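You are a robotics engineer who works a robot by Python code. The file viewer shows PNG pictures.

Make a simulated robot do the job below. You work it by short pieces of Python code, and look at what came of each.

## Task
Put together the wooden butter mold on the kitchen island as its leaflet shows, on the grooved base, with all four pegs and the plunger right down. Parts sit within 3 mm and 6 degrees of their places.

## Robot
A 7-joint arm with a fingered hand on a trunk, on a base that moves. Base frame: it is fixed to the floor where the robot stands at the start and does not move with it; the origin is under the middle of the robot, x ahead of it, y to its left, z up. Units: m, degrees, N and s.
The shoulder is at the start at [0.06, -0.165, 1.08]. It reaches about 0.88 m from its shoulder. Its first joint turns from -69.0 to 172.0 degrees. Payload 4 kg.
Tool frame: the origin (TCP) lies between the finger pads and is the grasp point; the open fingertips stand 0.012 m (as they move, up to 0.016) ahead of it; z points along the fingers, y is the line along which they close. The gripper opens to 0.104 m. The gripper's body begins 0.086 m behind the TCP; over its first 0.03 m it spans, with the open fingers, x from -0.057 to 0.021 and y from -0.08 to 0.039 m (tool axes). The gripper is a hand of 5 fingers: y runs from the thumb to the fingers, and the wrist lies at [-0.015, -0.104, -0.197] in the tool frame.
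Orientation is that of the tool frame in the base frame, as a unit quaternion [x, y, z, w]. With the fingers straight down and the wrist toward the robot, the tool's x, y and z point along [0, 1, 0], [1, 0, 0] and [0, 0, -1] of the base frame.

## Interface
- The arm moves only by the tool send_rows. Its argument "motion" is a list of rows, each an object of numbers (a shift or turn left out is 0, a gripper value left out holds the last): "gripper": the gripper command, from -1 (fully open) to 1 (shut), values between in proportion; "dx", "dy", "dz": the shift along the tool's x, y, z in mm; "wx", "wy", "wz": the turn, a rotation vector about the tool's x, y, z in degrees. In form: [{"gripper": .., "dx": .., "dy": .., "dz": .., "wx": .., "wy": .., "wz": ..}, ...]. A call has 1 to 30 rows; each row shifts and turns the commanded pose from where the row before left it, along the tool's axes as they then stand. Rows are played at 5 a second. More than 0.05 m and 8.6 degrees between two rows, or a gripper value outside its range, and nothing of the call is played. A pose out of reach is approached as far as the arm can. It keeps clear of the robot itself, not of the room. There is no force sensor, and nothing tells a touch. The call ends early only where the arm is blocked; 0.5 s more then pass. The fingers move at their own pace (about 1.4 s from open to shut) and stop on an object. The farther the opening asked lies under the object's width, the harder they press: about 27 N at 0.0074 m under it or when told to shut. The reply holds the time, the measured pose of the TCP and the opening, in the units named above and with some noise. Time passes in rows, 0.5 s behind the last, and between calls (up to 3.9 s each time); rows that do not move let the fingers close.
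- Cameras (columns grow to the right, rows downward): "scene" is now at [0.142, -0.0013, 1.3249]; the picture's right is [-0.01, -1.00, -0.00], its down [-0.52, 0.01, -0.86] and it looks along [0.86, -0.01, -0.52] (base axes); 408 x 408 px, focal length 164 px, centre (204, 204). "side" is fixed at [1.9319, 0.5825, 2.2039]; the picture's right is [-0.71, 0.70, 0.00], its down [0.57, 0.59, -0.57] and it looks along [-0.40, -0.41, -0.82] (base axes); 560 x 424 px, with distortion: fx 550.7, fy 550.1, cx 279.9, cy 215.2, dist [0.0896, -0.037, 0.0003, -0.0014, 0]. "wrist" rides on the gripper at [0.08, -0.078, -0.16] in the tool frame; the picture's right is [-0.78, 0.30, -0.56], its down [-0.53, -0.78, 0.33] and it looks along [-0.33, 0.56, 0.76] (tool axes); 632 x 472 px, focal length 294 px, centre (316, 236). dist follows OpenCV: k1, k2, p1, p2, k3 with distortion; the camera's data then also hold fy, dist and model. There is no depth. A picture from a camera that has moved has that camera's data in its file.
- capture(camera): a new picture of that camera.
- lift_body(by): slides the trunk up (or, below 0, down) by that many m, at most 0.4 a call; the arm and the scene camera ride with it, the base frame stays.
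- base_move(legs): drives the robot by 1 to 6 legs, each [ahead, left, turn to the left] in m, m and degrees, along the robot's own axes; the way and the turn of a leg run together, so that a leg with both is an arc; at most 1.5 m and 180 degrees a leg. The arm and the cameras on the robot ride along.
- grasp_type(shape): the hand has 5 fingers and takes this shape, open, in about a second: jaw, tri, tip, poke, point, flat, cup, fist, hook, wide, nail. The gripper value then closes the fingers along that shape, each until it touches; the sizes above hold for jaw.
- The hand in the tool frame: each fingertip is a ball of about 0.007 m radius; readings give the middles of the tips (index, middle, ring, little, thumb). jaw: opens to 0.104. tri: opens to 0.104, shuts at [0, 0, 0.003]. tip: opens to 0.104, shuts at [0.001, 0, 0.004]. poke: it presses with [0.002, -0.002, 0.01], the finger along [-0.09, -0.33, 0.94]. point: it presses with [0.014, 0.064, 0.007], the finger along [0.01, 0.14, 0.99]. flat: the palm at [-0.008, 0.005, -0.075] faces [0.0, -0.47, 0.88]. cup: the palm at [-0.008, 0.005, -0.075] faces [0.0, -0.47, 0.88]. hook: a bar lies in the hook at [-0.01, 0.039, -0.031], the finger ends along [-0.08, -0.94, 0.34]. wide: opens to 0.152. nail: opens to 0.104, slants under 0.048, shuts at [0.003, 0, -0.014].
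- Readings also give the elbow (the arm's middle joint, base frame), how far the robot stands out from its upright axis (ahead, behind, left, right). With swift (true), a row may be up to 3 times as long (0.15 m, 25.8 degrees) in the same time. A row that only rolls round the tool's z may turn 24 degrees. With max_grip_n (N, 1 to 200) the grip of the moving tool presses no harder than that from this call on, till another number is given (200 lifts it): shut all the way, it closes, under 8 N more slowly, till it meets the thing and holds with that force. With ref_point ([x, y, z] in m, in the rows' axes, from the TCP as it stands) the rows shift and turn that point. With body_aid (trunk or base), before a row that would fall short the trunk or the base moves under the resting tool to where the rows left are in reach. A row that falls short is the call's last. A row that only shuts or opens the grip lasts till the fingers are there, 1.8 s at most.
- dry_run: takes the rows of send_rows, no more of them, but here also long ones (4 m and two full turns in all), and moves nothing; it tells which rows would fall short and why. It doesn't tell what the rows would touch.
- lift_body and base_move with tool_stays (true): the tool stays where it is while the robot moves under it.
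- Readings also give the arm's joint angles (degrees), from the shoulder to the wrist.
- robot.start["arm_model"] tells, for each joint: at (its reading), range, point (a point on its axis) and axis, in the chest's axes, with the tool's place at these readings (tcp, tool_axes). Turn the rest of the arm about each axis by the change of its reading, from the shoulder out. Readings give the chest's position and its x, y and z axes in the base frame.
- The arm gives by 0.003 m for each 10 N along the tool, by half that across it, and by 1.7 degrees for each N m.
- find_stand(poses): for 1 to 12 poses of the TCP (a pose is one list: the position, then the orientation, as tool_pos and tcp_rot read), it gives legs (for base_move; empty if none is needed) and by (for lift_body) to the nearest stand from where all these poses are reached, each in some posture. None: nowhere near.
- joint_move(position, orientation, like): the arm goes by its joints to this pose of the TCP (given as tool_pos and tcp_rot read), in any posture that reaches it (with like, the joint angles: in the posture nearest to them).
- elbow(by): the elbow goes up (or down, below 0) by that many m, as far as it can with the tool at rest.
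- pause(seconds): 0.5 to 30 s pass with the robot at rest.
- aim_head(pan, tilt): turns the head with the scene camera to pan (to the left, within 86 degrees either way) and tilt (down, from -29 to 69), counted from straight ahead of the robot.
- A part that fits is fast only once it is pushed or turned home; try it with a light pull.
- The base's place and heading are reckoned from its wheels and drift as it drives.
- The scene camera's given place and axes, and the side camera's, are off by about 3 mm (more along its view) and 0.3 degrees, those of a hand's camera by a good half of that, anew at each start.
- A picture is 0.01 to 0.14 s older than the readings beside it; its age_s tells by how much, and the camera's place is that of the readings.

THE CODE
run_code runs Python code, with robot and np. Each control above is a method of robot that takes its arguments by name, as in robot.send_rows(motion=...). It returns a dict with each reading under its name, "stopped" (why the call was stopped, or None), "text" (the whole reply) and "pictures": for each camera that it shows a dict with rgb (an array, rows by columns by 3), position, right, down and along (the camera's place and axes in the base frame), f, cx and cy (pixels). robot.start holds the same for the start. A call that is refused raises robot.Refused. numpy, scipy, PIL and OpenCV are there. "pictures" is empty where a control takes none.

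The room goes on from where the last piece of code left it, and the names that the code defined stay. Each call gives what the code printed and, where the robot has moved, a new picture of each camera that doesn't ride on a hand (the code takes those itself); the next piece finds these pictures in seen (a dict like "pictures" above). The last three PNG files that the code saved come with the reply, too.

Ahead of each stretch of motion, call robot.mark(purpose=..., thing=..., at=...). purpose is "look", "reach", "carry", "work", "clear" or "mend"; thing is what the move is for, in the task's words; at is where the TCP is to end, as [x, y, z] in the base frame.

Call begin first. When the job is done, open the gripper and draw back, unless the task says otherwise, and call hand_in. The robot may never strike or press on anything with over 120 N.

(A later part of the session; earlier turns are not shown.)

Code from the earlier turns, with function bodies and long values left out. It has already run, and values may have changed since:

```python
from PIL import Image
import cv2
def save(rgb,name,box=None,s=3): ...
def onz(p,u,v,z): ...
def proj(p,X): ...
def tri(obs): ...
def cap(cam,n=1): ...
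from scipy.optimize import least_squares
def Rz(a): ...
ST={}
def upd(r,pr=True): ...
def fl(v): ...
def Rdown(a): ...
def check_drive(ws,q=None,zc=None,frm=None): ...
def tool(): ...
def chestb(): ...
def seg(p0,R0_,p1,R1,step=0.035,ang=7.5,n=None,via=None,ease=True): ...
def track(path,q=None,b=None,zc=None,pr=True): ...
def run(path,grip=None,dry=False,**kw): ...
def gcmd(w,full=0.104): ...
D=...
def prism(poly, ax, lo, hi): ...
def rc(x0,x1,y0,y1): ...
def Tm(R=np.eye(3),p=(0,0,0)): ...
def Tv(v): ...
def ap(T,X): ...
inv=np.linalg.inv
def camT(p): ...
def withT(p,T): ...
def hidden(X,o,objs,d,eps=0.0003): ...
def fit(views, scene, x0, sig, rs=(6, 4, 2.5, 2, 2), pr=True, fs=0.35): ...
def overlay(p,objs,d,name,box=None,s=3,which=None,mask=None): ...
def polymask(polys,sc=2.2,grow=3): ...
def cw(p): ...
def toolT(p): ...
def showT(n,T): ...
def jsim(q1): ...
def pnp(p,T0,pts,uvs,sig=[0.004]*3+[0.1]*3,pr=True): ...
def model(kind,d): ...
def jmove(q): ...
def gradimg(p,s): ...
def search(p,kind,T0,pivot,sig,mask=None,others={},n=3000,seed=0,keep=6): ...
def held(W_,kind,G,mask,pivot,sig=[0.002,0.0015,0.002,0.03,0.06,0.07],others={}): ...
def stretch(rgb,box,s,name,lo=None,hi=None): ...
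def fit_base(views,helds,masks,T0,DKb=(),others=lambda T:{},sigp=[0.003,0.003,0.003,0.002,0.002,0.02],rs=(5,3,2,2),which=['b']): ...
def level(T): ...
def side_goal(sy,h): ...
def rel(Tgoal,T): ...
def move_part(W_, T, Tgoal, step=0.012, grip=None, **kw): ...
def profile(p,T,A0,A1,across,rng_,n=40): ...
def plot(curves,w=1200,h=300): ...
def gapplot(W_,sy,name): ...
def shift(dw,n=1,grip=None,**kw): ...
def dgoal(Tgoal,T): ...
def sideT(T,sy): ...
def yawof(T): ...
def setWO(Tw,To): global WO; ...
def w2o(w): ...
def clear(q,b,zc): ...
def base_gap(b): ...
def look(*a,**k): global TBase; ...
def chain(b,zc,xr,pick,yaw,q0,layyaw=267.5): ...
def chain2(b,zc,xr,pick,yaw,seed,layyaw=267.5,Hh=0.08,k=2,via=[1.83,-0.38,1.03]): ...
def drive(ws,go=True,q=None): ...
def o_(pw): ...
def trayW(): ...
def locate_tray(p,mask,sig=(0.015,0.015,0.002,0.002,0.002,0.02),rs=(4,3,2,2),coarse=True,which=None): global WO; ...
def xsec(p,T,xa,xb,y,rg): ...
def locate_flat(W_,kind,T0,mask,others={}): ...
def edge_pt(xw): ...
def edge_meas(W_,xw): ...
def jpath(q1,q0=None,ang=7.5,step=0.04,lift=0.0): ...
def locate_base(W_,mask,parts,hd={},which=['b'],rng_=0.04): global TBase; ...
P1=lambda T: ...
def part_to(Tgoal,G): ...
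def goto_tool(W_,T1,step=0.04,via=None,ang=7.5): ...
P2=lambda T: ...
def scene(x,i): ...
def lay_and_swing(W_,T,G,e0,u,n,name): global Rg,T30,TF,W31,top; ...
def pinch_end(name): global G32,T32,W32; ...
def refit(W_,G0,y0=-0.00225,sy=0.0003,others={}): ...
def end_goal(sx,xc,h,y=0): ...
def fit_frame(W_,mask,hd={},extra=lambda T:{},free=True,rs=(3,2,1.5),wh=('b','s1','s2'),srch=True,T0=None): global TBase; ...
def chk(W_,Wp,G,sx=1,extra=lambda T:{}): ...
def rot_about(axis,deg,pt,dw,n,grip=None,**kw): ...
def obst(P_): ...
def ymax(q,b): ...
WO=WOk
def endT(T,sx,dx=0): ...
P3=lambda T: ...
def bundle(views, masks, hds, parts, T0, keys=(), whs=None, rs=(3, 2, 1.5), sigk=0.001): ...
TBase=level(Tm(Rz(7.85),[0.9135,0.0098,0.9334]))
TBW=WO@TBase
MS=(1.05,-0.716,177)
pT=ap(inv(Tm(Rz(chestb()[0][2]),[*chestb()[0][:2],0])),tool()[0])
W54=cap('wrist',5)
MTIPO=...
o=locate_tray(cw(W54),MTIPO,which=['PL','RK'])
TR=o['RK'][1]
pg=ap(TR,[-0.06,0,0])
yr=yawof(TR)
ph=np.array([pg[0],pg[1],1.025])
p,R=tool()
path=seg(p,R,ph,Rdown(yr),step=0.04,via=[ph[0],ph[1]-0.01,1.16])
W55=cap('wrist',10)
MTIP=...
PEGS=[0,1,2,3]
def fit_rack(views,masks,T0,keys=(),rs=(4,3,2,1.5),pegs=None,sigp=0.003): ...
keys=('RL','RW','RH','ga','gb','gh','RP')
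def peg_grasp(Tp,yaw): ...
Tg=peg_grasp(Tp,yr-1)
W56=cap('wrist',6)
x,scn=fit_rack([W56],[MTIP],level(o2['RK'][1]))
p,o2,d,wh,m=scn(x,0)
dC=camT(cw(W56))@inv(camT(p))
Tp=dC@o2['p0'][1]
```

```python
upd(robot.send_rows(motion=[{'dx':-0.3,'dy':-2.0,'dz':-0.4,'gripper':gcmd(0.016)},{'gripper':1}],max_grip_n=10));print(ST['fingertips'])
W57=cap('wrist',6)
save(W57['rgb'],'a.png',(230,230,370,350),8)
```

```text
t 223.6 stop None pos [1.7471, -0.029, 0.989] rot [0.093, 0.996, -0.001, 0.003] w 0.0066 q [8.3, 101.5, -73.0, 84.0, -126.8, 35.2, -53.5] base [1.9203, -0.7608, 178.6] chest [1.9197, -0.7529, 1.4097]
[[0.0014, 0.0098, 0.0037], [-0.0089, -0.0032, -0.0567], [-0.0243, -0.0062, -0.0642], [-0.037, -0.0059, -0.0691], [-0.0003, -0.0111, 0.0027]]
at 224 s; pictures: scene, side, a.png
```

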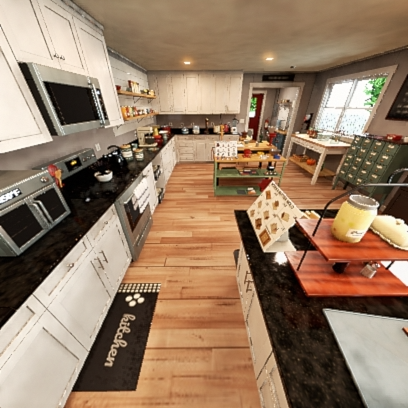

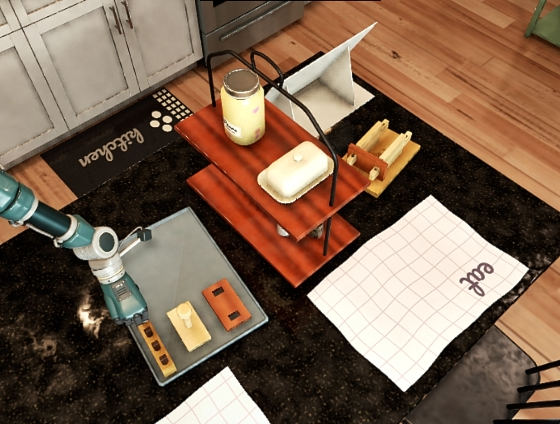

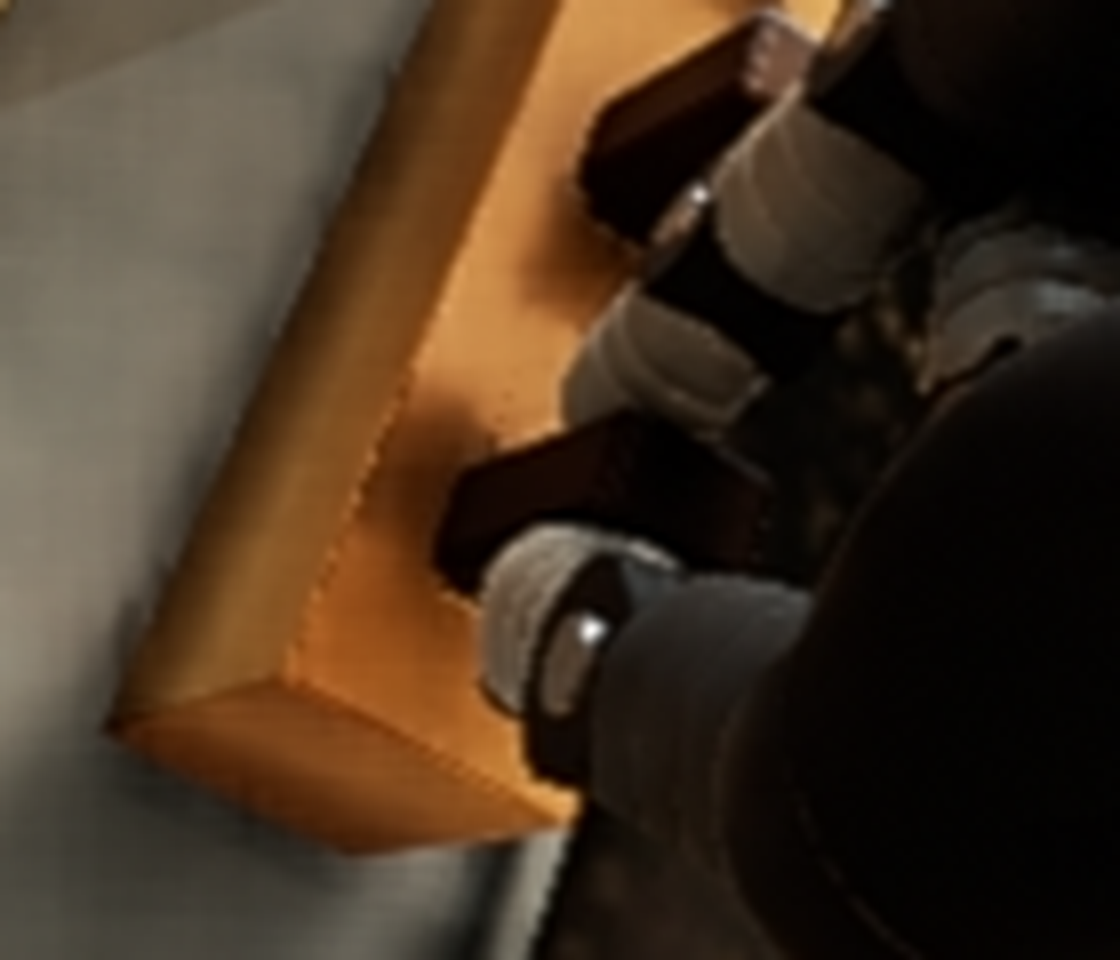

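```python
robot.mark(purpose='carry',thing='first peg',at=fl(o_(ap(TBW,[0.081,0.04,0.081]))))
p,R=tool()
run([(p+[0,0,z],R) for z in (0.004,0.011,0.020,0.031,0.044,0.060,0.072)]);print(ST['fingertips'])
W58=cap('wrist',12)
save(W58['rgb'],'a.png',(220,240,340,350),10)
a=W58['rgb'][270:330,240:330];save(np.clip(a/120,0,1)**0.5*255,'b.png',None,14)
```

```text
t 225.5 stop None pos [1.7484, -0.0304, 1.0595] rot [0.093, 0.996, -0.001, 0.003] w 0.0065 q [10.7, 111.8, -72.7, 91.1, -119.2, 35.9, -60.2] base [1.9203, -0.7608, 178.6] chest [1.919, -0.753, 1.4089]
  err mm [ 1.3 -1.4 -1.5] deg [0. 0. 0.] elbow [1.8852, -0.2728, 1.5174]
[[0.0014, 0.0098, 0.0037], [-0.0091, -0.0036, -0.0585], [-0.0246, -0.0035, -0.0654], [-0.0365, -0.0052, -0.0702], [-0.0003, -0.0111, 0.0027]]
at 225 s; pictures: scene, side, a.png, b.png
```

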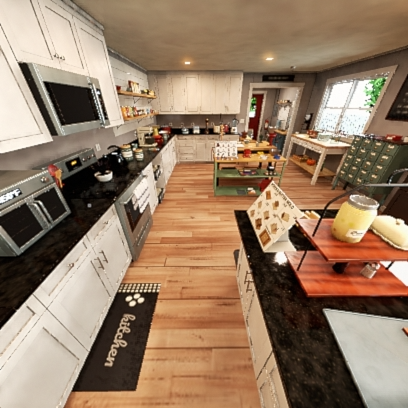

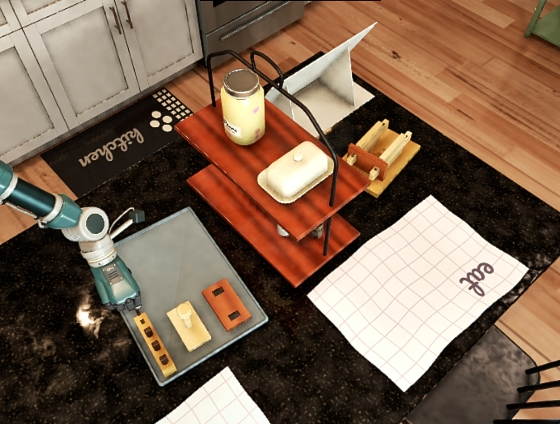

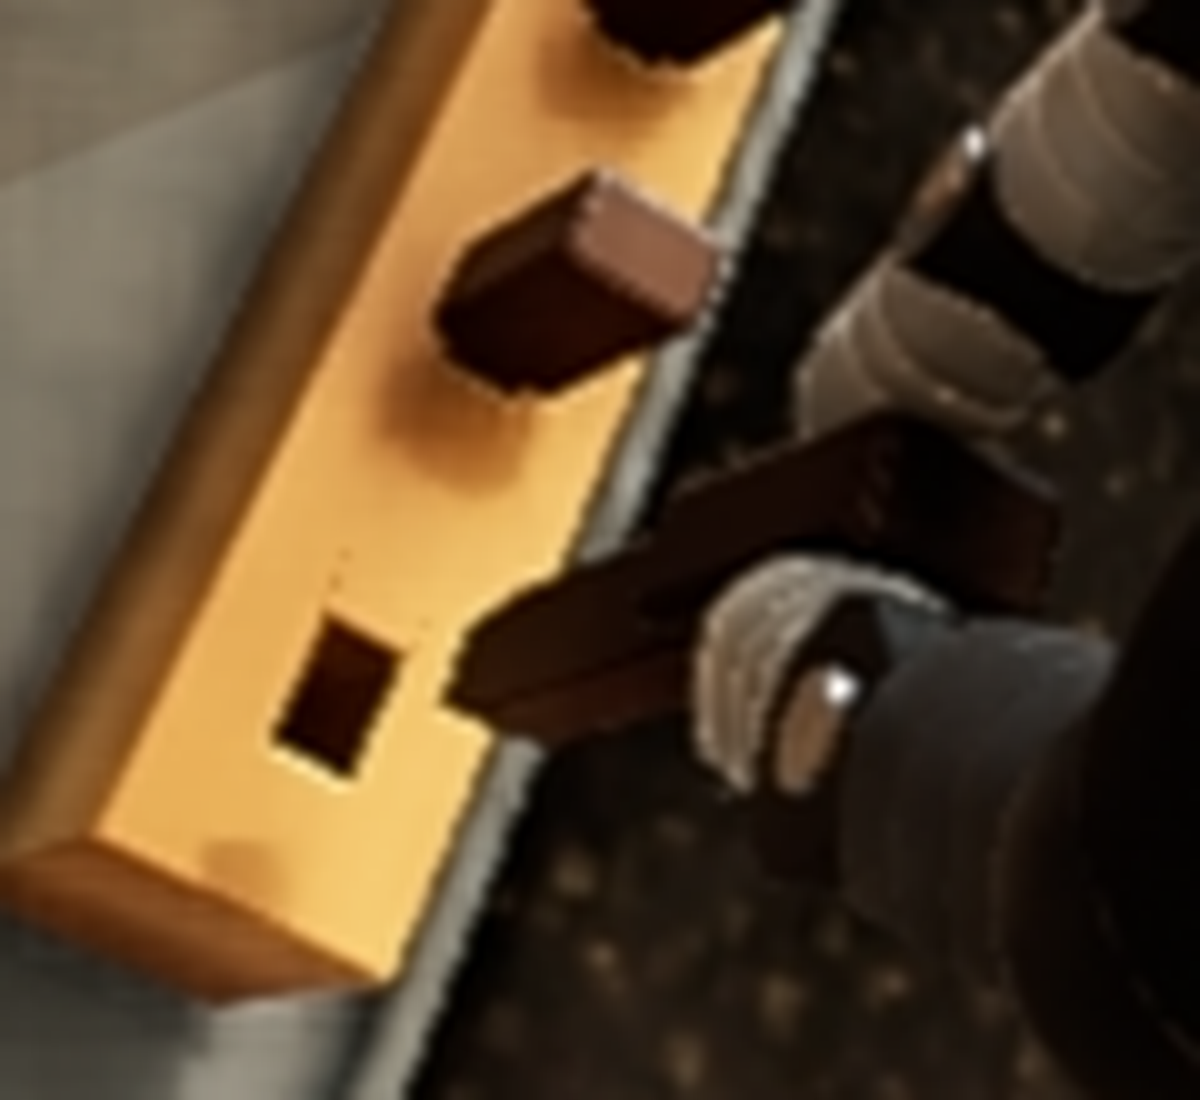

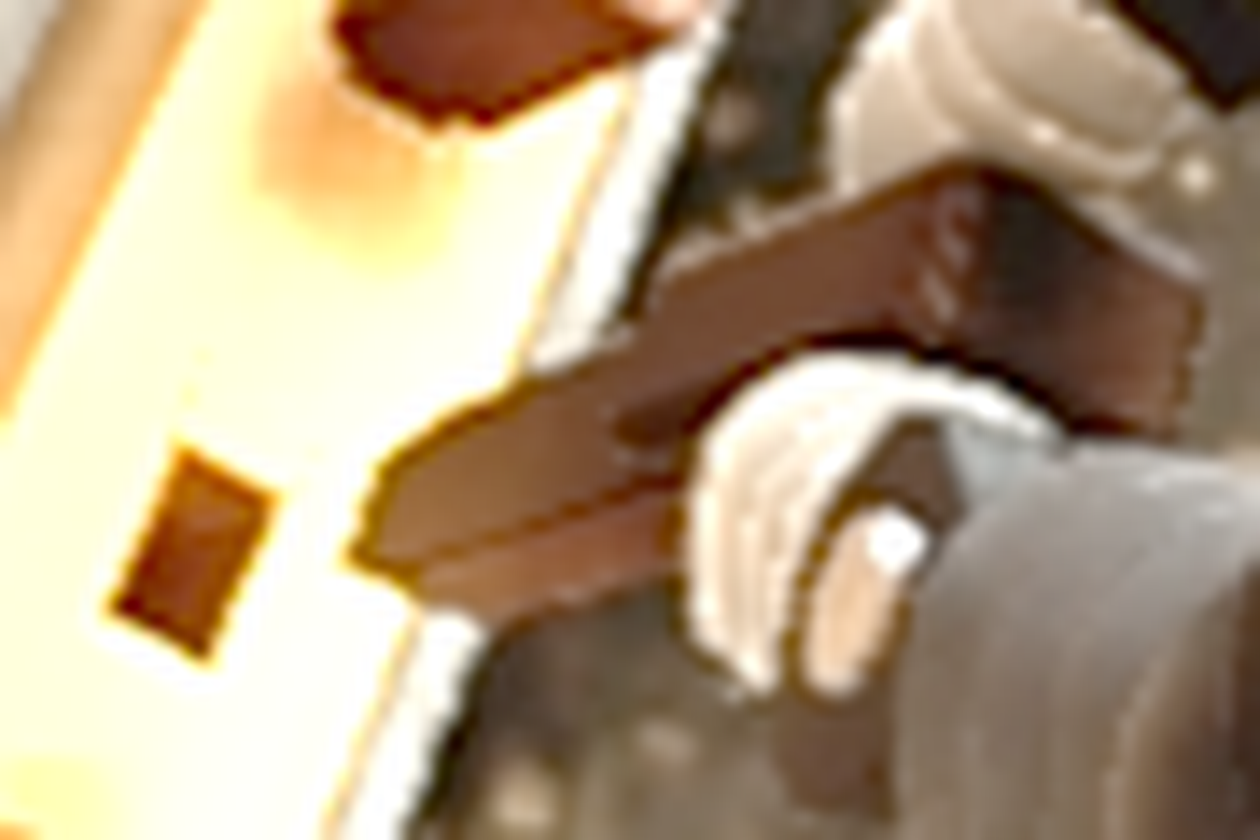

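```python
D.update(sa=0.010,sb=0.006,sl=0.036,tc=0.005,ta=0.006,tb=0.005)
_model1=model
def model(kind,d):
    if kind!='peg': return _model1(kind,d)
    a=d['ga']/2;b=d['gb']/2;c=d['sa']/2;e=d['sb']/2;c2=d['ta']/2;e2=d['tb']/2;z0=-d['gh'];z2=z0-d['sl'];z1=z2+d['tc']
    E=prism(rc(-a,a,-b,b),2,z0,0);cs=[(1,1),(1,-1),(-1,-1),(-1,1)]
    for i,(s,t) in enumerate(cs):
        s2,t2=cs[(i+1)%4]
        E+=[([s*c,t*e,z0],[s*c,t*e,z1]),([s*c,t*e,z1],[s*c2,t*e2,z2]),([s*c2,t*e2,z2],[s2*c2,t2*e2,z2])]
    B=[([-a,-b,z0],[a,b,0]),([-c,-e,z1],[c,e,z0]),([-c2,-e2,z2],[c2,e2,z1])]
    return np.array(E,float),np.array(B,float)
GP0=Tm(np.array([[0,1,0],[1,0,0],[0,0,-1.]]),[0.0003,-0.0007,-0.005])
pts=np.array([(965,155),(1205,285),(935,325),(660,275),(612,428),(440,415),(378,468),(348,555),(410,572),(490,628)])/14+[240,270]
keys=['ga','gb','gh','sa','sb','sl','tc','ta','tb']
def pegpts(d):
    a=d['ga']/2;b=d['gb']/2;c=d['sa']/2;e=d['sb']/2;c2=d['ta']/2;e2=d['tb']/2;z0=-d['gh'];z2=z0-d['sl'];z1=z2+d['tc']
    return np.array([[a,b,0],[a,-b,0],[-a,b,0],[a,b,z0],[-a,b,z0],[c,e,z1],[c2,e2,z2],[-c2,e2,z2],[-c,e,z1],[-c,-e,z1]])
sig=np.r_[0.0004,0.001,0.001,0.02,0.02,0.05,0.001,0.001,0.001,0.001,0.001,0.005,0.003,0.003,0.002];x0=np.r_[np.zeros(6),[D[k] for k in keys]]
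def res(z):
    x=x0+z*sig;d=dict(zip(keys,x[6:]));return np.r_[(proj(cw(W58),ap(toolT(W58)@GP0@Tv(x[:6]),pegpts(d)))-pts).ravel()/0.5,z]
s=least_squares(res,np.zeros(15));x=x0+s.x*sig;print(np.round(s.fun[:20]*0.5,1),np.round(x[:3]*1000,1),np.round(np.degrees(x[3:6]),1),dict(zip(keys,np.round(x[6:]*1000,1))))
d=dict(D);d.update(zip(keys,x[6:]));GP=GP0@Tv(x[:6])
def gam(W_,g=0.5,top=160):
    p=dict(W_);p['rgb']=np.clip(W_['rgb']/top,0,1.6)**g*200;return p
def wire(p,objs,d,name,box,s):
    im=np.array(Image.fromarray(np.clip(p['rgb'],0,255).astype(np.uint8)).crop(box).resize((int((box[2]-box[0])*s),int((box[3]-box[1])*s)),Image.BICUBIC))
    for k,(kind,T) in objs.items():
        E=model(kind,d)[0];X=np.vstack([ap(T,a+(b-a)*np.linspace(0,1,max(3,int(np.linalg.norm(b-a)/0.001)))[:,None]) for a,b in E])
        X=X[~hidden(X,p['position'],list(objs.values()),d)];X=X[(X-p['position'])@p['along']>0.03]
        for u in (proj(p,X)-box[:2])*s-0.5:
            if abs(u).max()<5000: cv2.circle(im,(int(u[0]*16),int(u[1]*16)),20,(0,120,255),-1,cv2.LINE_AA,4)
    if name: Image.fromarray(im).save(name)
    return im
wire(cw(gam(W58)),{'o':('peg',toolT(W58)@GP)},d,'a.png',(240,270,330,330),14)
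hc=np.array([(182,448),(277,497),(210,662),(108,610)])/14+[240,270];Hc=np.array([onz(cw(W58),u,v,0.964) for u,v in hc]);print('rack hole',np.round(np.linalg.norm(Hc-np.roll(Hc,1,0),axis=1)*1000,1),np.round(Hc.mean(0),4))
```

```text
[ 0.4 -0.1  0.4 -0.3 -0.8 -0.4  0.   0.6  0.   0.5  0.8 -0.1  0.1  0.   0.1  0.  -1.   0.2 -0.  -0.8] [-0.2 -0.9 -0.5] [0.2 0.8 4. ] {'ga': np.float64(8.3), 'gb': np.float64(14.1), 'gh': np.float64(29.2), 'sa': np.float64(9.8), 'sb': np.float64(6.3), 'sl': np.float64(39.0), 'tc': np.float64(7.1), 'ta': np.float64(5.4), 'tb': np.float64(6.9)}
rack hole [11.4  7.3 11.5  7.6] [ 1.7483 -0.0285  0.964 ]
at 225 s; pictures: a.png
```

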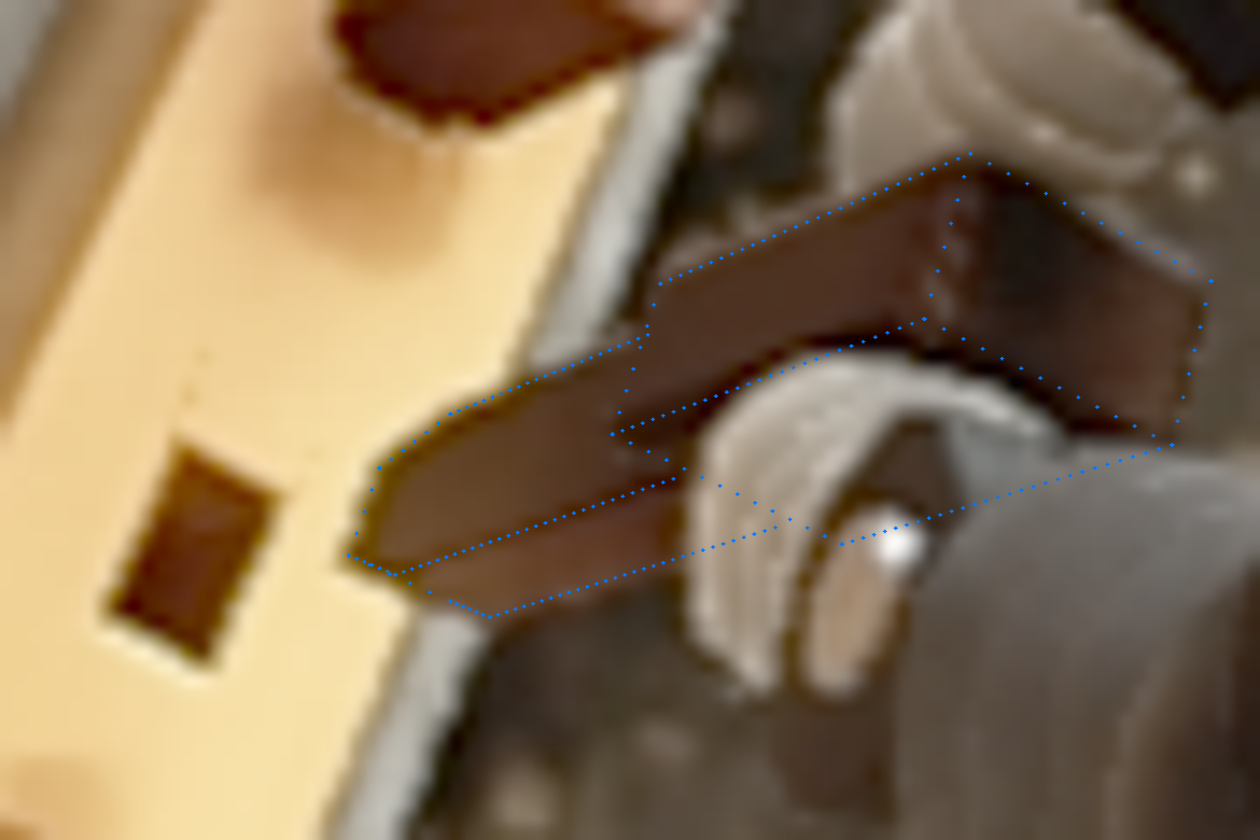

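```python
MTIPC=polymask([[(565,400),(620,290),(720,160),(870,0),(1120,0),(1120,960),(700,960),(520,780),(475,680),(480,570),(540,520),(690,560),(770,580),(780,480),(640,410)]],sc=8,grow=1)
MTIPC=np.roll(np.roll(MTIPC,230,0),230,1)|(MTIP&(np.arange(632)[None]>325))
TRk=level(o2['RK'][1])
for W_ in (W57,W58):
    x,scn=fit_rack([W_],[MTIPC],TRk,pegs=[1,2,3]);p,oo,dd,wh,m=scn(x,0);Tr=camT(cw(W_))@inv(camT(p))@oo['RK'][1]
    if W_ is W58:
        Hc=np.array([ap(inv(Tr),onz(cw(W58),u,v,ap(Tr,[-0.06,0,D['RH']])[2])) for u,v in hc]);print('hole in rack',np.round(Hc.mean(0)*1000,2))
        hole=Hc.mean(0)
    else: Tr57=Tr
for z in (D['RH']+0.03,D['RH'],D['RH']-0.039): print('axis in tool at W57',np.round(ap(inv(toolT(W57))@Tr57,[hole[0],hole[1],z])*1000,2))
for z in (0,-d['gh'],-d['gh']-d['sl']): print('fit',np.round(ap(GP,[0,0,z])*1000,2))
a=np.hstack([np.clip(gam(W_)['rgb'][275:325,255:335],0,255) for W_ in(W57,W58)]);save(a,'a.png',None,9)
save(np.clip(128+2*(gam(W58)['rgb']-gam(W57)['rgb']),0,255),'b.png',(255,275,335,325),12)
```

```text
fit [((0, 'RK'), 151, 0.09), ((0, 'p1'), 19, 0.06), ((0, 'p2'), 25, 0.24), ((0, 'p3'), 29, 0.27)]
rack [1758.3   29.5  922.1] 79.78 {}
pegs [[-0.0, 0.0, -0.0], [-0.07, 0.33, -5.05], [0.15, 0.25, -2.91], [0.02, 0.49, -0.9]]
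cams [[-0.0, 0.04, 0.04, 0.18, 0.02, 0.06]]
fit [((0, 'RK'), 149, 0.07), ((0, 'p1'), 25, 0.48), ((0, 'p2'), 20, 0.34), ((0, 'p3'), 18, 0.24)]
rack [1758.7   29.2  921.7] 79.79 {}
pegs [[-0.0, 0.0, -0.0], [0.43, 0.25, -2.83], [0.21, 0.36, -1.96], [0.46, 0.38, -0.56]]
cams [[0.06, -0.02, -0.06, 0.05, 0.01, 0.03]]
hole in rack [-58.43   0.06  42.4 ]
axis in tool at W57 [ 0.2   0.05 -5.82]
axis in tool at W57 [ 0.32 -0.04 24.18]
axis in tool at W57 [ 0.47 -0.16 63.18]
fit [-0.58 -0.95 -4.47]
fit [-0.48 -1.34 24.7 ]
fit [-0.35 -1.86 63.74]
at 225 s; pictures: a.png, b.png
```

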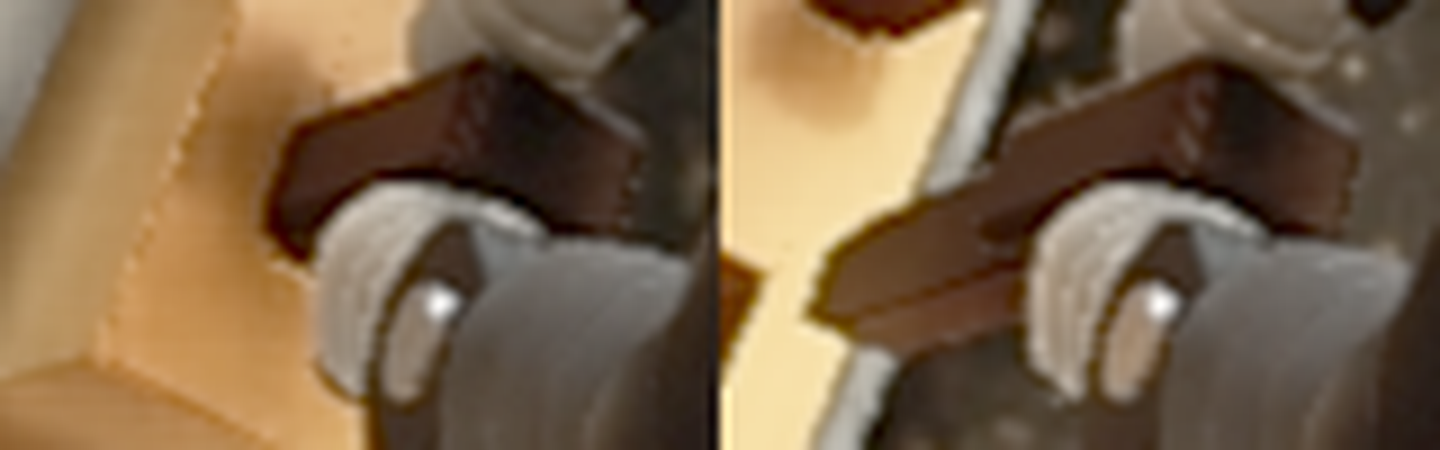

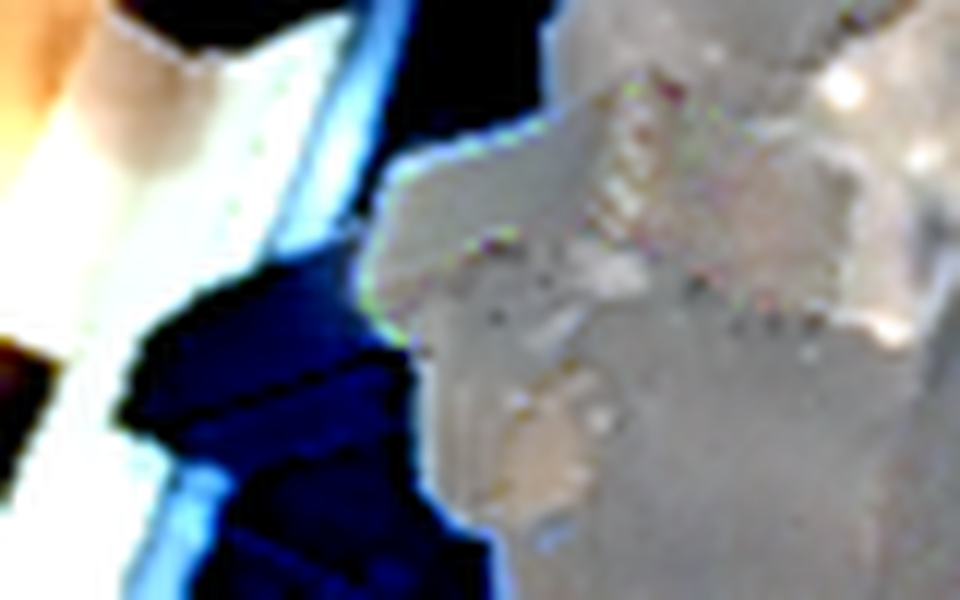

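```python
D.update(ga=0.0084,gb=0.0142,gh=0.0295,sa=0.0099,sb=0.0061,sl=0.0393,tc=0.007,ta=0.0055,tb=0.0061)
HELD_PEG=np.array([[0,0,0.06,0.006],[0,0,0.03,0.008]]);HELD=HELD_PEG
def to_travel(grip=None,zv=1.22):
    b,zc=chestb();p2=ap(Tm(Rz(b[2]),[b[0],b[1],0]),pT);p2[2]=1.292;p,R=tool()
    path=seg(p,R,p2,Rdown(b[2]-151.4),step=0.04,via=[p[0],p[1],zv]);track(path);return run(path,grip=grip)
to_travel()
TOMOLD=[(1.68,-1.08,177.5),(1.11,-1.06,177),MS]
MS=(1.05,-0.728,177);TOMOLD[-1]=MS
legs=check_drive([w2o(w) for w in TOMOLD],frm=chestb()[0]);print(ST['fingertips'])
```

```text
track n 9 err 0.0 clear 0.02 ('rack', 24) at 0 jm 7 qend [ 14. 140. -57. 103. -74.  78. -50.]
t 227.9 stop None pos [1.7921, -0.1217, 1.2921] rot [0.522, 0.853, -0.002, -0.002] w 0.005 q [16.9, 139.1, -56.9, 103.2, -75.9, 79.8, -49.5] base [1.9203, -0.7608, 178.6] chest [1.9202, -0.754, 1.4095]
  err mm [ 1.2 -0.7  0.1] deg [-0.08  0.31 -0.17] elbow [1.9321, -0.36, 1.6488]
leg [ 0.253  0.319 -0.653] min clear 0.156 ('arch', 16) at 20 base gap 0.049 ymin -1.066
leg [ 0.57   0.007 -0.5  ] min clear 0.089 ('arch', 16) at 6 base gap 0.372 ymin -1.066
leg [ 0.077 -0.328  0.   ] min clear 0.045 ('leaf', 24) at 12 base gap 0.046 ymin -1.05
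[[0.0014, 0.0098, 0.0037], [-0.0091, -0.0036, -0.0585], [-0.0246, -0.0035, -0.0654], [-0.0365, -0.0052, -0.0702], [0.0007, -0.0108, 0.003]]
at 228 s; pictures: scene, side
```

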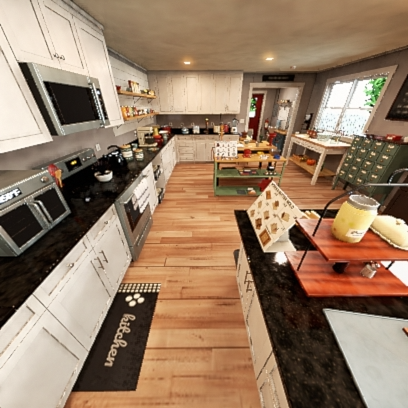

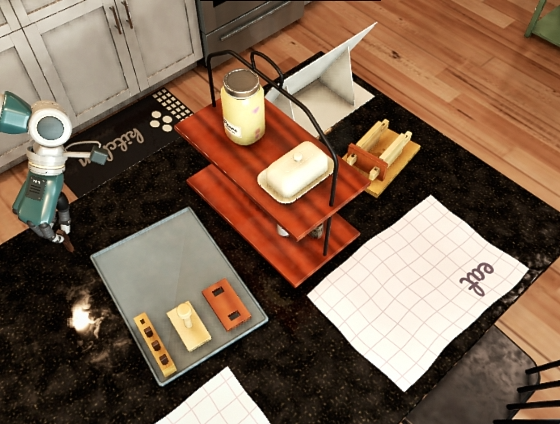

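```python
W59=cap('wrist',12)
a=np.hstack([np.clip(gam(W_)['rgb'][265:335,245:335],0,255) for W_ in(W58,W59)]);save(a,'a.png',None,8)
Sd=cap('side',4);save(gam(Sd)['rgb'],'b.png',(20,190,110,270),9)
```

```text
at 228 s; pictures: a.png, b.png
```

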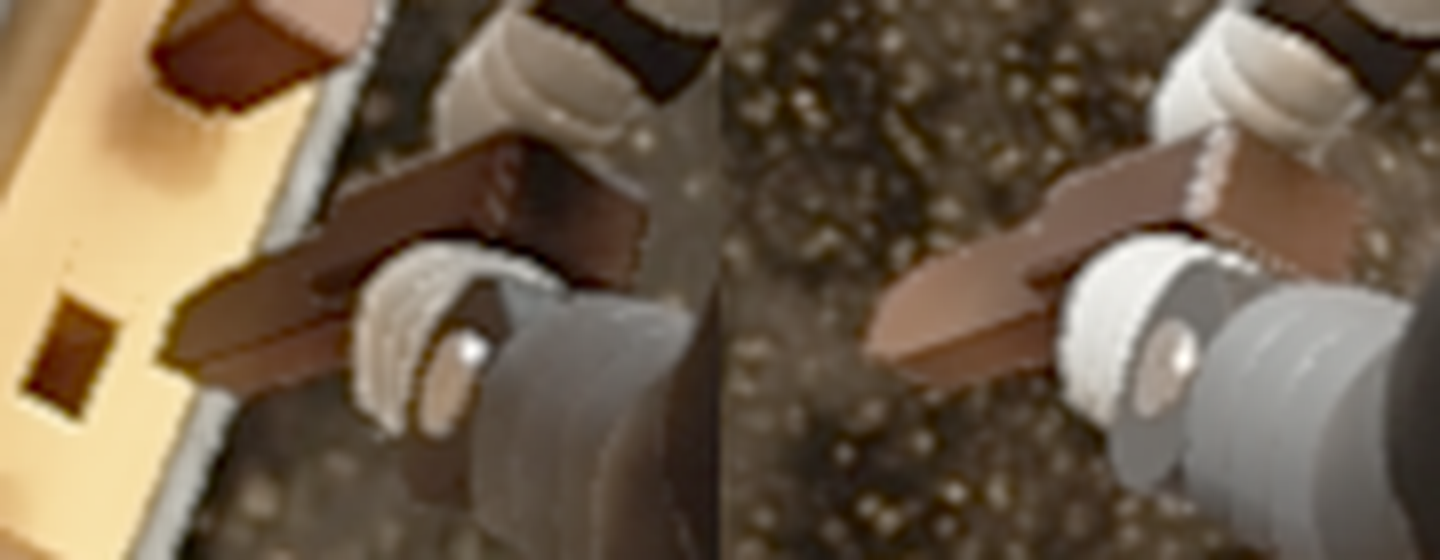

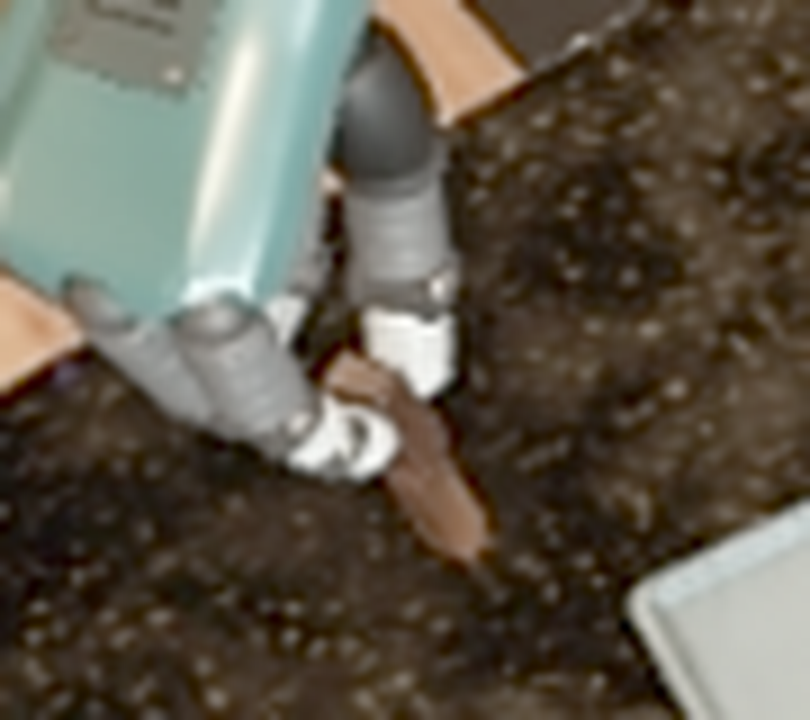

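```python
MPEG=polymask([[(430,140),(480,20),(560,0),(720,0),(720,560),(380,560),(335,370),(335,290),(380,240),(450,228),(540,265),(600,290),(650,280),(660,200),(560,140),(500,110)]],sc=8,grow=1)
MPEG=np.roll(np.roll(MPEG,265,0),245,1)|(MTIP&(np.arange(632)[None]>330))|(MTIP&(np.arange(472)[:,None]>330))|(MTIP&(np.arange(472)[:,None]<268))
def peg_fit(W_,G0,others={},keys=(),rs=(2.5,2,1.5),sz=0.0005,pr=True):
    Tt=toolT(W_);p=cw(gam(W_,0.7));Pv=Tm(p=[0,0,-0.009])
    def scene(x,i):
        o=dict(others);d=dict(D);d.update(zip(keys,x[6:]));o['o']=('peg',Tt@G0@Pv@Tv(x[:6])@inv(Pv));return p,o,d,['o'],MPEG
    x=fit([p],scene,np.r_[np.zeros(6),[D[k] for k in keys]],[0.001,0.001,sz,0.03,0.03,0.06]+[0.001]*len(keys),rs=rs,pr=pr);G=G0@Pv@Tv(x[:6])@inv(Pv)
    L=D['gh']+D['sl']
    if pr: print('  top',np.round(G[:3,3]*1000,2),'tip',np.round(ap(G,[0,0,-L])*1000,2),'yaw',round(np.degrees(G[0,0]),1),dict(zip(keys,np.round(x[6:]*1000,2))))
    return G
G58=peg_fit(W58,GP);G59=peg_fit(W59,G58)
peg_fit(W59,G59,keys=('ga','gb','sa','sb','ta','tb'))
ims=[wire(cw(gam(W_)),{'o':('peg',toolT(W_)@G)},D,None,(245,270,335,330),8) for W_,G in((W58,G58),(W59,G59))];Image.fromarray(np.hstack(ims)).save('a.png')
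Tw=WO@toolT(W59)@G59;u0=proj(Sd,ap(Tw,[0,0,0]))[0];print((u0-[20,190])*9,[( L,np.round((proj(Sd,ap(Tw,[0,0,-L]))[0]-u0)*9)) for L in(0.064,0.068,0.072)])
S2=dict(gam(Sd));S2['cx']+=20+362/9-u0[0];S2['cy']+=190+378/9-u0[1];wire(S2,{'o':('peg',Tw)},D,'b.png',(45,220,90,265),20)
```

```text
fit [((0, 'o'), 29, 0.2)]
  top [-0.7  -0.69 -4.57] tip [ 0.35 -2.58 64.19] yaw 6.5 {}
fit [((0, 'o'), 32, 0.32)]
  top [ 0.08 -0.59 -4.65] tip [ 1.9  -1.59 64.11] yaw 5.0 {}
fit [((0, 'o'), 32, 0.1)]
  top [-0.36 -0.21 -4.73] tip [ 2.45 -2.9  63.96] yaw 1.4 {'ga': np.float64(9.93), 'gb': np.float64(14.36), 'sa': np.float64(10.55), 'sb': np.float64(7.05), 'ta': np.float64(5.53), 'tb': np.float64(5.63)}
[365.8858 391.0845] [(0.064, array([102., 152.])), (0.068, array([108., 161.])), (0.072, array([114., 170.]))]
at 228 s; pictures: a.png, b.png
```

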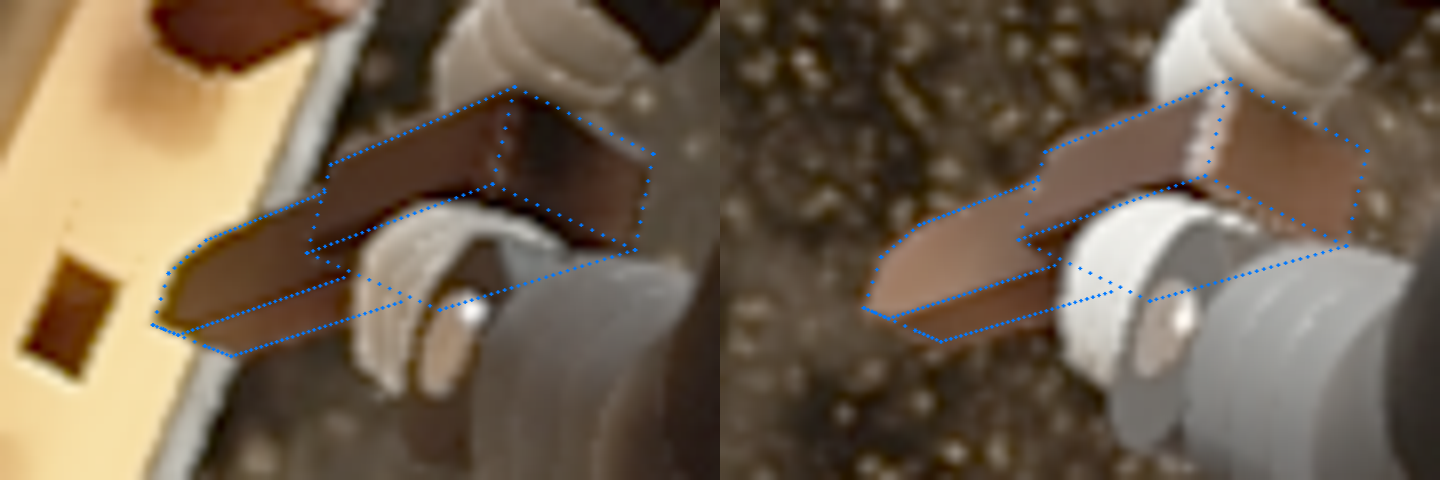

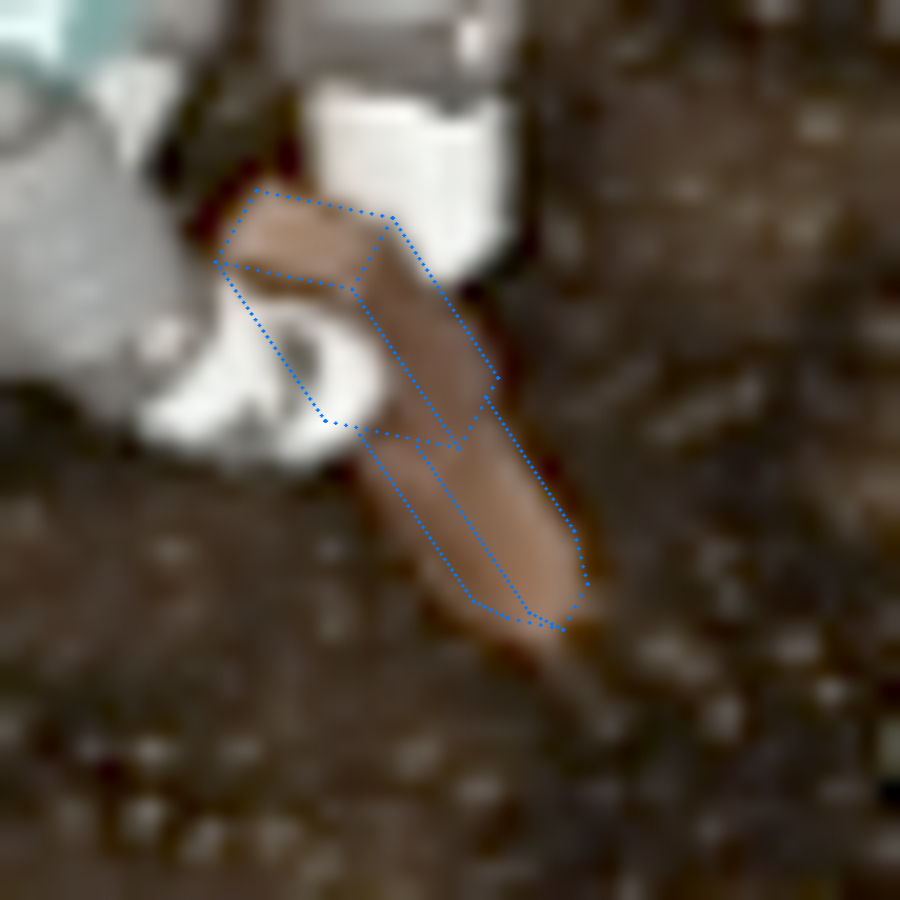

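```python
D.update(ga=0.009,gb=0.0142,gh=0.030,sa=0.0100,sb=0.0062,sl=0.040,tc=0.007,ta=0.0055,tb=0.006)
drive(TOMOLD);print(ST['fingertips'])
W60=cap('wrist',8)
G60=peg_fit(W60,G59)
MPEG2=MPEG|polymask([[(255,305),(275,290),(310,278),(330,292),(325,312),(268,318)]],sc=1,grow=3)
o=locate_base(W60,MPEG2,P3,which=['b','s1','s2','e1'],rng_=0.03)
overlay(cw(W60),o,D,'a.png',None,2,mask=MPEG2)
```

```text
leg [ 0.253  0.319 -0.653] min clear 0.156 ('arch', 16) at 20 base gap 0.049 ymin -1.066
leg [ 0.57   0.007 -0.5  ] min clear 0.089 ('arch', 16) at 6 base gap 0.372 ymin -1.066
leg [ 0.077 -0.328  0.   ] min clear 0.045 ('leaf', 24) at 12 base gap 0.046 ymin -1.05
t 237.3 stop None pos [0.9113, -0.0912, 1.2934] rot [0.534, 0.846, -0.002, -0.002] w 0.0062 q [16.9, 139.1, -56.9, 103.1, -75.9, 79.8, -49.6] base [1.0229, -0.7303, 177.0] chest [1.02, -0.727, 1.409]
[[0.0014, 0.0098, 0.0037], [-0.0091, -0.0036, -0.0585], [-0.0246, -0.0035, -0.0654], [-0.0365, -0.0052, -0.0702], [0.0007, -0.0108, 0.003]]
fit [((0, 'o'), 35, 0.19)]
  top [ 0.32 -0.39 -4.78] tip [ 1.93 -2.66 65.16] yaw 0.3 {}
  coarse 0.8 -1 0.0 -0.002
fit [((0, 'b'), 286, 0.12), ((0, 's1'), 141, 0.12), ((0, 's2'), 109, 0.21), ((0, 'e1'), 71, 0.42)]
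  base p [917.6   8.3 933. ] axes x [0.992 0.126 0.003] y [-0.126  0.992 -0.   ] z [-0.003 -0.     1.   ]
  robot in world [ 1.05  -0.734] 176.8
at 237 s; pictures: scene, side, a.png
```

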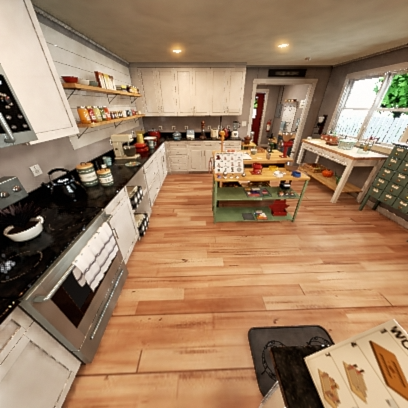

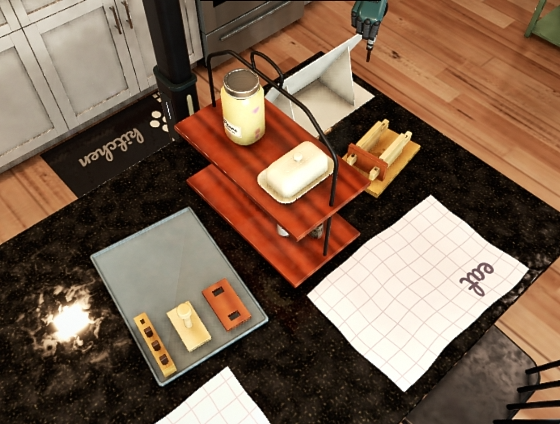

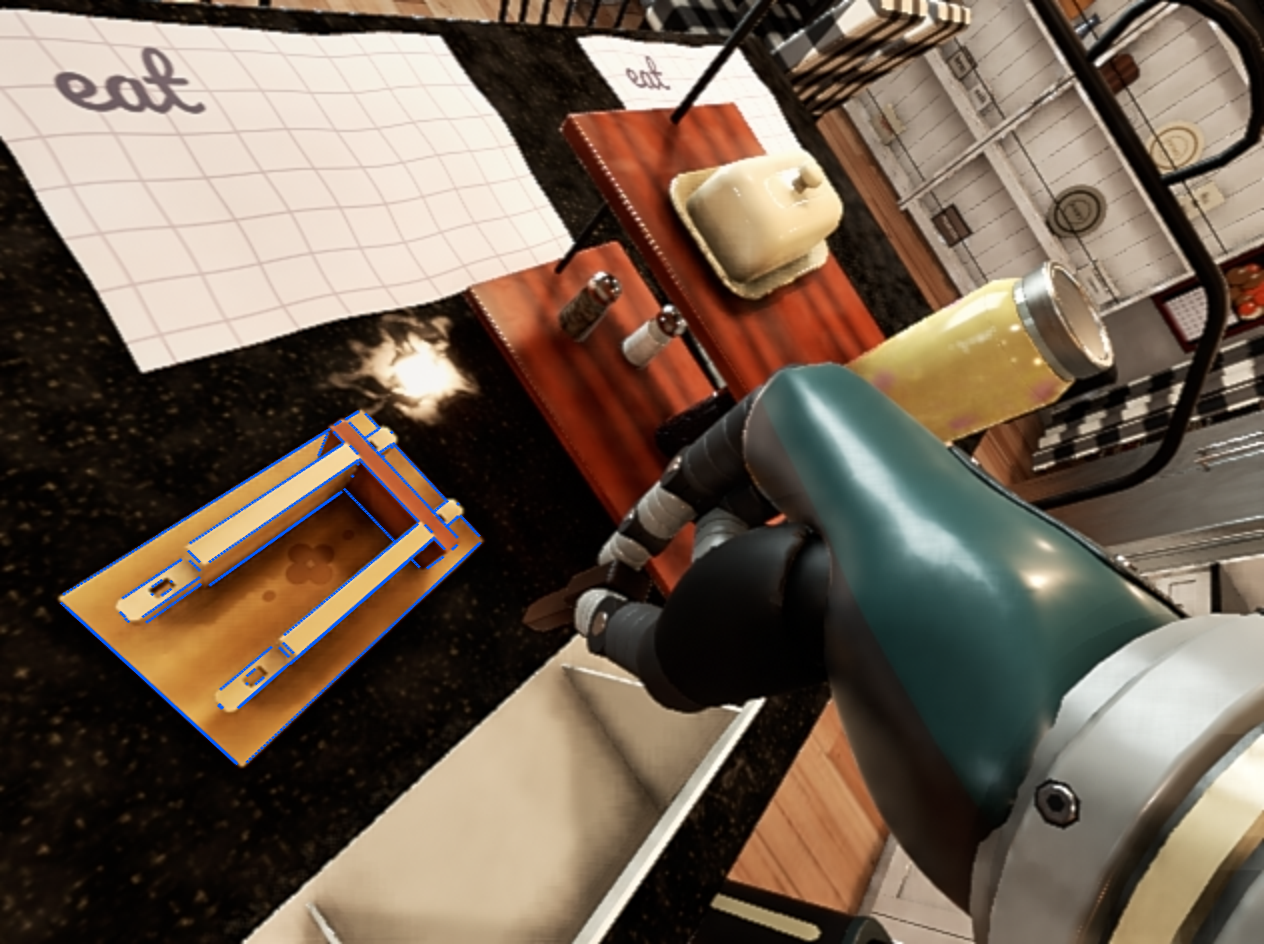

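```python
def peg_goal(sx,sy,h,dx=0,dy=0,T=None):   # h: tip over the tenon's top
    return (TBase if T is None else T)@Tm(p=[sx*(0.0809+dx),sy*0.04+dy,0.048+h+0.070])
Tg=part_to(peg_goal(1,1,0.007,dx=0.003),G60)
def approach(W_,Tg,up=0.045,zv=1.2):
    dT=inv(toolT(W_))@Tg;p,R=tool();Tn=Tm(R,p)@dT;p1=Tn[:3,3];R1=Tn[:3,:3];pm=p1+[0,0,up]
    a=seg(p,R,pm,R1,step=0.04,via=[pm[0],pm[1],zv]);return a[:-1]+[(pm,R1),(p1+[0,0,up*0.5],R1),(p1+[0,0,up*0.15],R1),(p1,R1)]
path=approach(W60,Tg);qs=track(path);print(np.round([a[0] for a in path],3))
run(path)
W61=cap('wrist',10)
o={'b':('base',TBase)};o.update(P3(TBase))
G61=peg_fit(W61,G60,others=o);o['o']=('peg',toolT(W61)@G61)
wire(cw(W61),o,D,'a.png',(200,240,360,370),8)
save(gam(W61,0.7)['rgb'].clip(0,255),'b.png',(200,240,360,370),8)
```

```text
track n 12 err 0.0001 clear 0.069 ('counter', 24) at 11 jm 11 qend [ 12.  95. -71.  48. -78.  73. -56.]
[[ 0.921 -0.073  1.282]
 [ 0.939 -0.041  1.258]
 [ 0.955 -0.013  1.234]
 [ 0.968  0.01   1.21 ]
 [ 0.978  0.029  1.186]
 [ 0.986  0.043  1.162]
 [ 0.991  0.052  1.137]
 [ 0.994  0.057  1.112]
 [ 0.994  0.058  1.1  ]
 [ 0.994  0.058  1.077]
 [ 0.994  0.058  1.061]
 [ 0.994  0.058  1.055]]
t 240.1 stop None pos [0.9957, 0.0597, 1.0533] rot [0.663, 0.748, 0.004, 0.018] w 0.0063 q [10.5, 95.5, -70.1, 48.3, -76.9, 73.0, -55.8] base [1.0229, -0.7302, 177.0] chest [1.0209, -0.726, 1.4082]
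  err mm [ 1.8  2.2 -1.3] deg [ 0.04  0.03 -0.2 ] elbow [0.9828, -0.2218, 1.4251]
fit [((0, 'o'), 31, 0.15)]
  top [ 1.23 -1.38 -4.77] tip [ 0.9  -2.94 65.21] yaw 3.4 {}
at 240 s; pictures: scene, side, a.png, b.png
```

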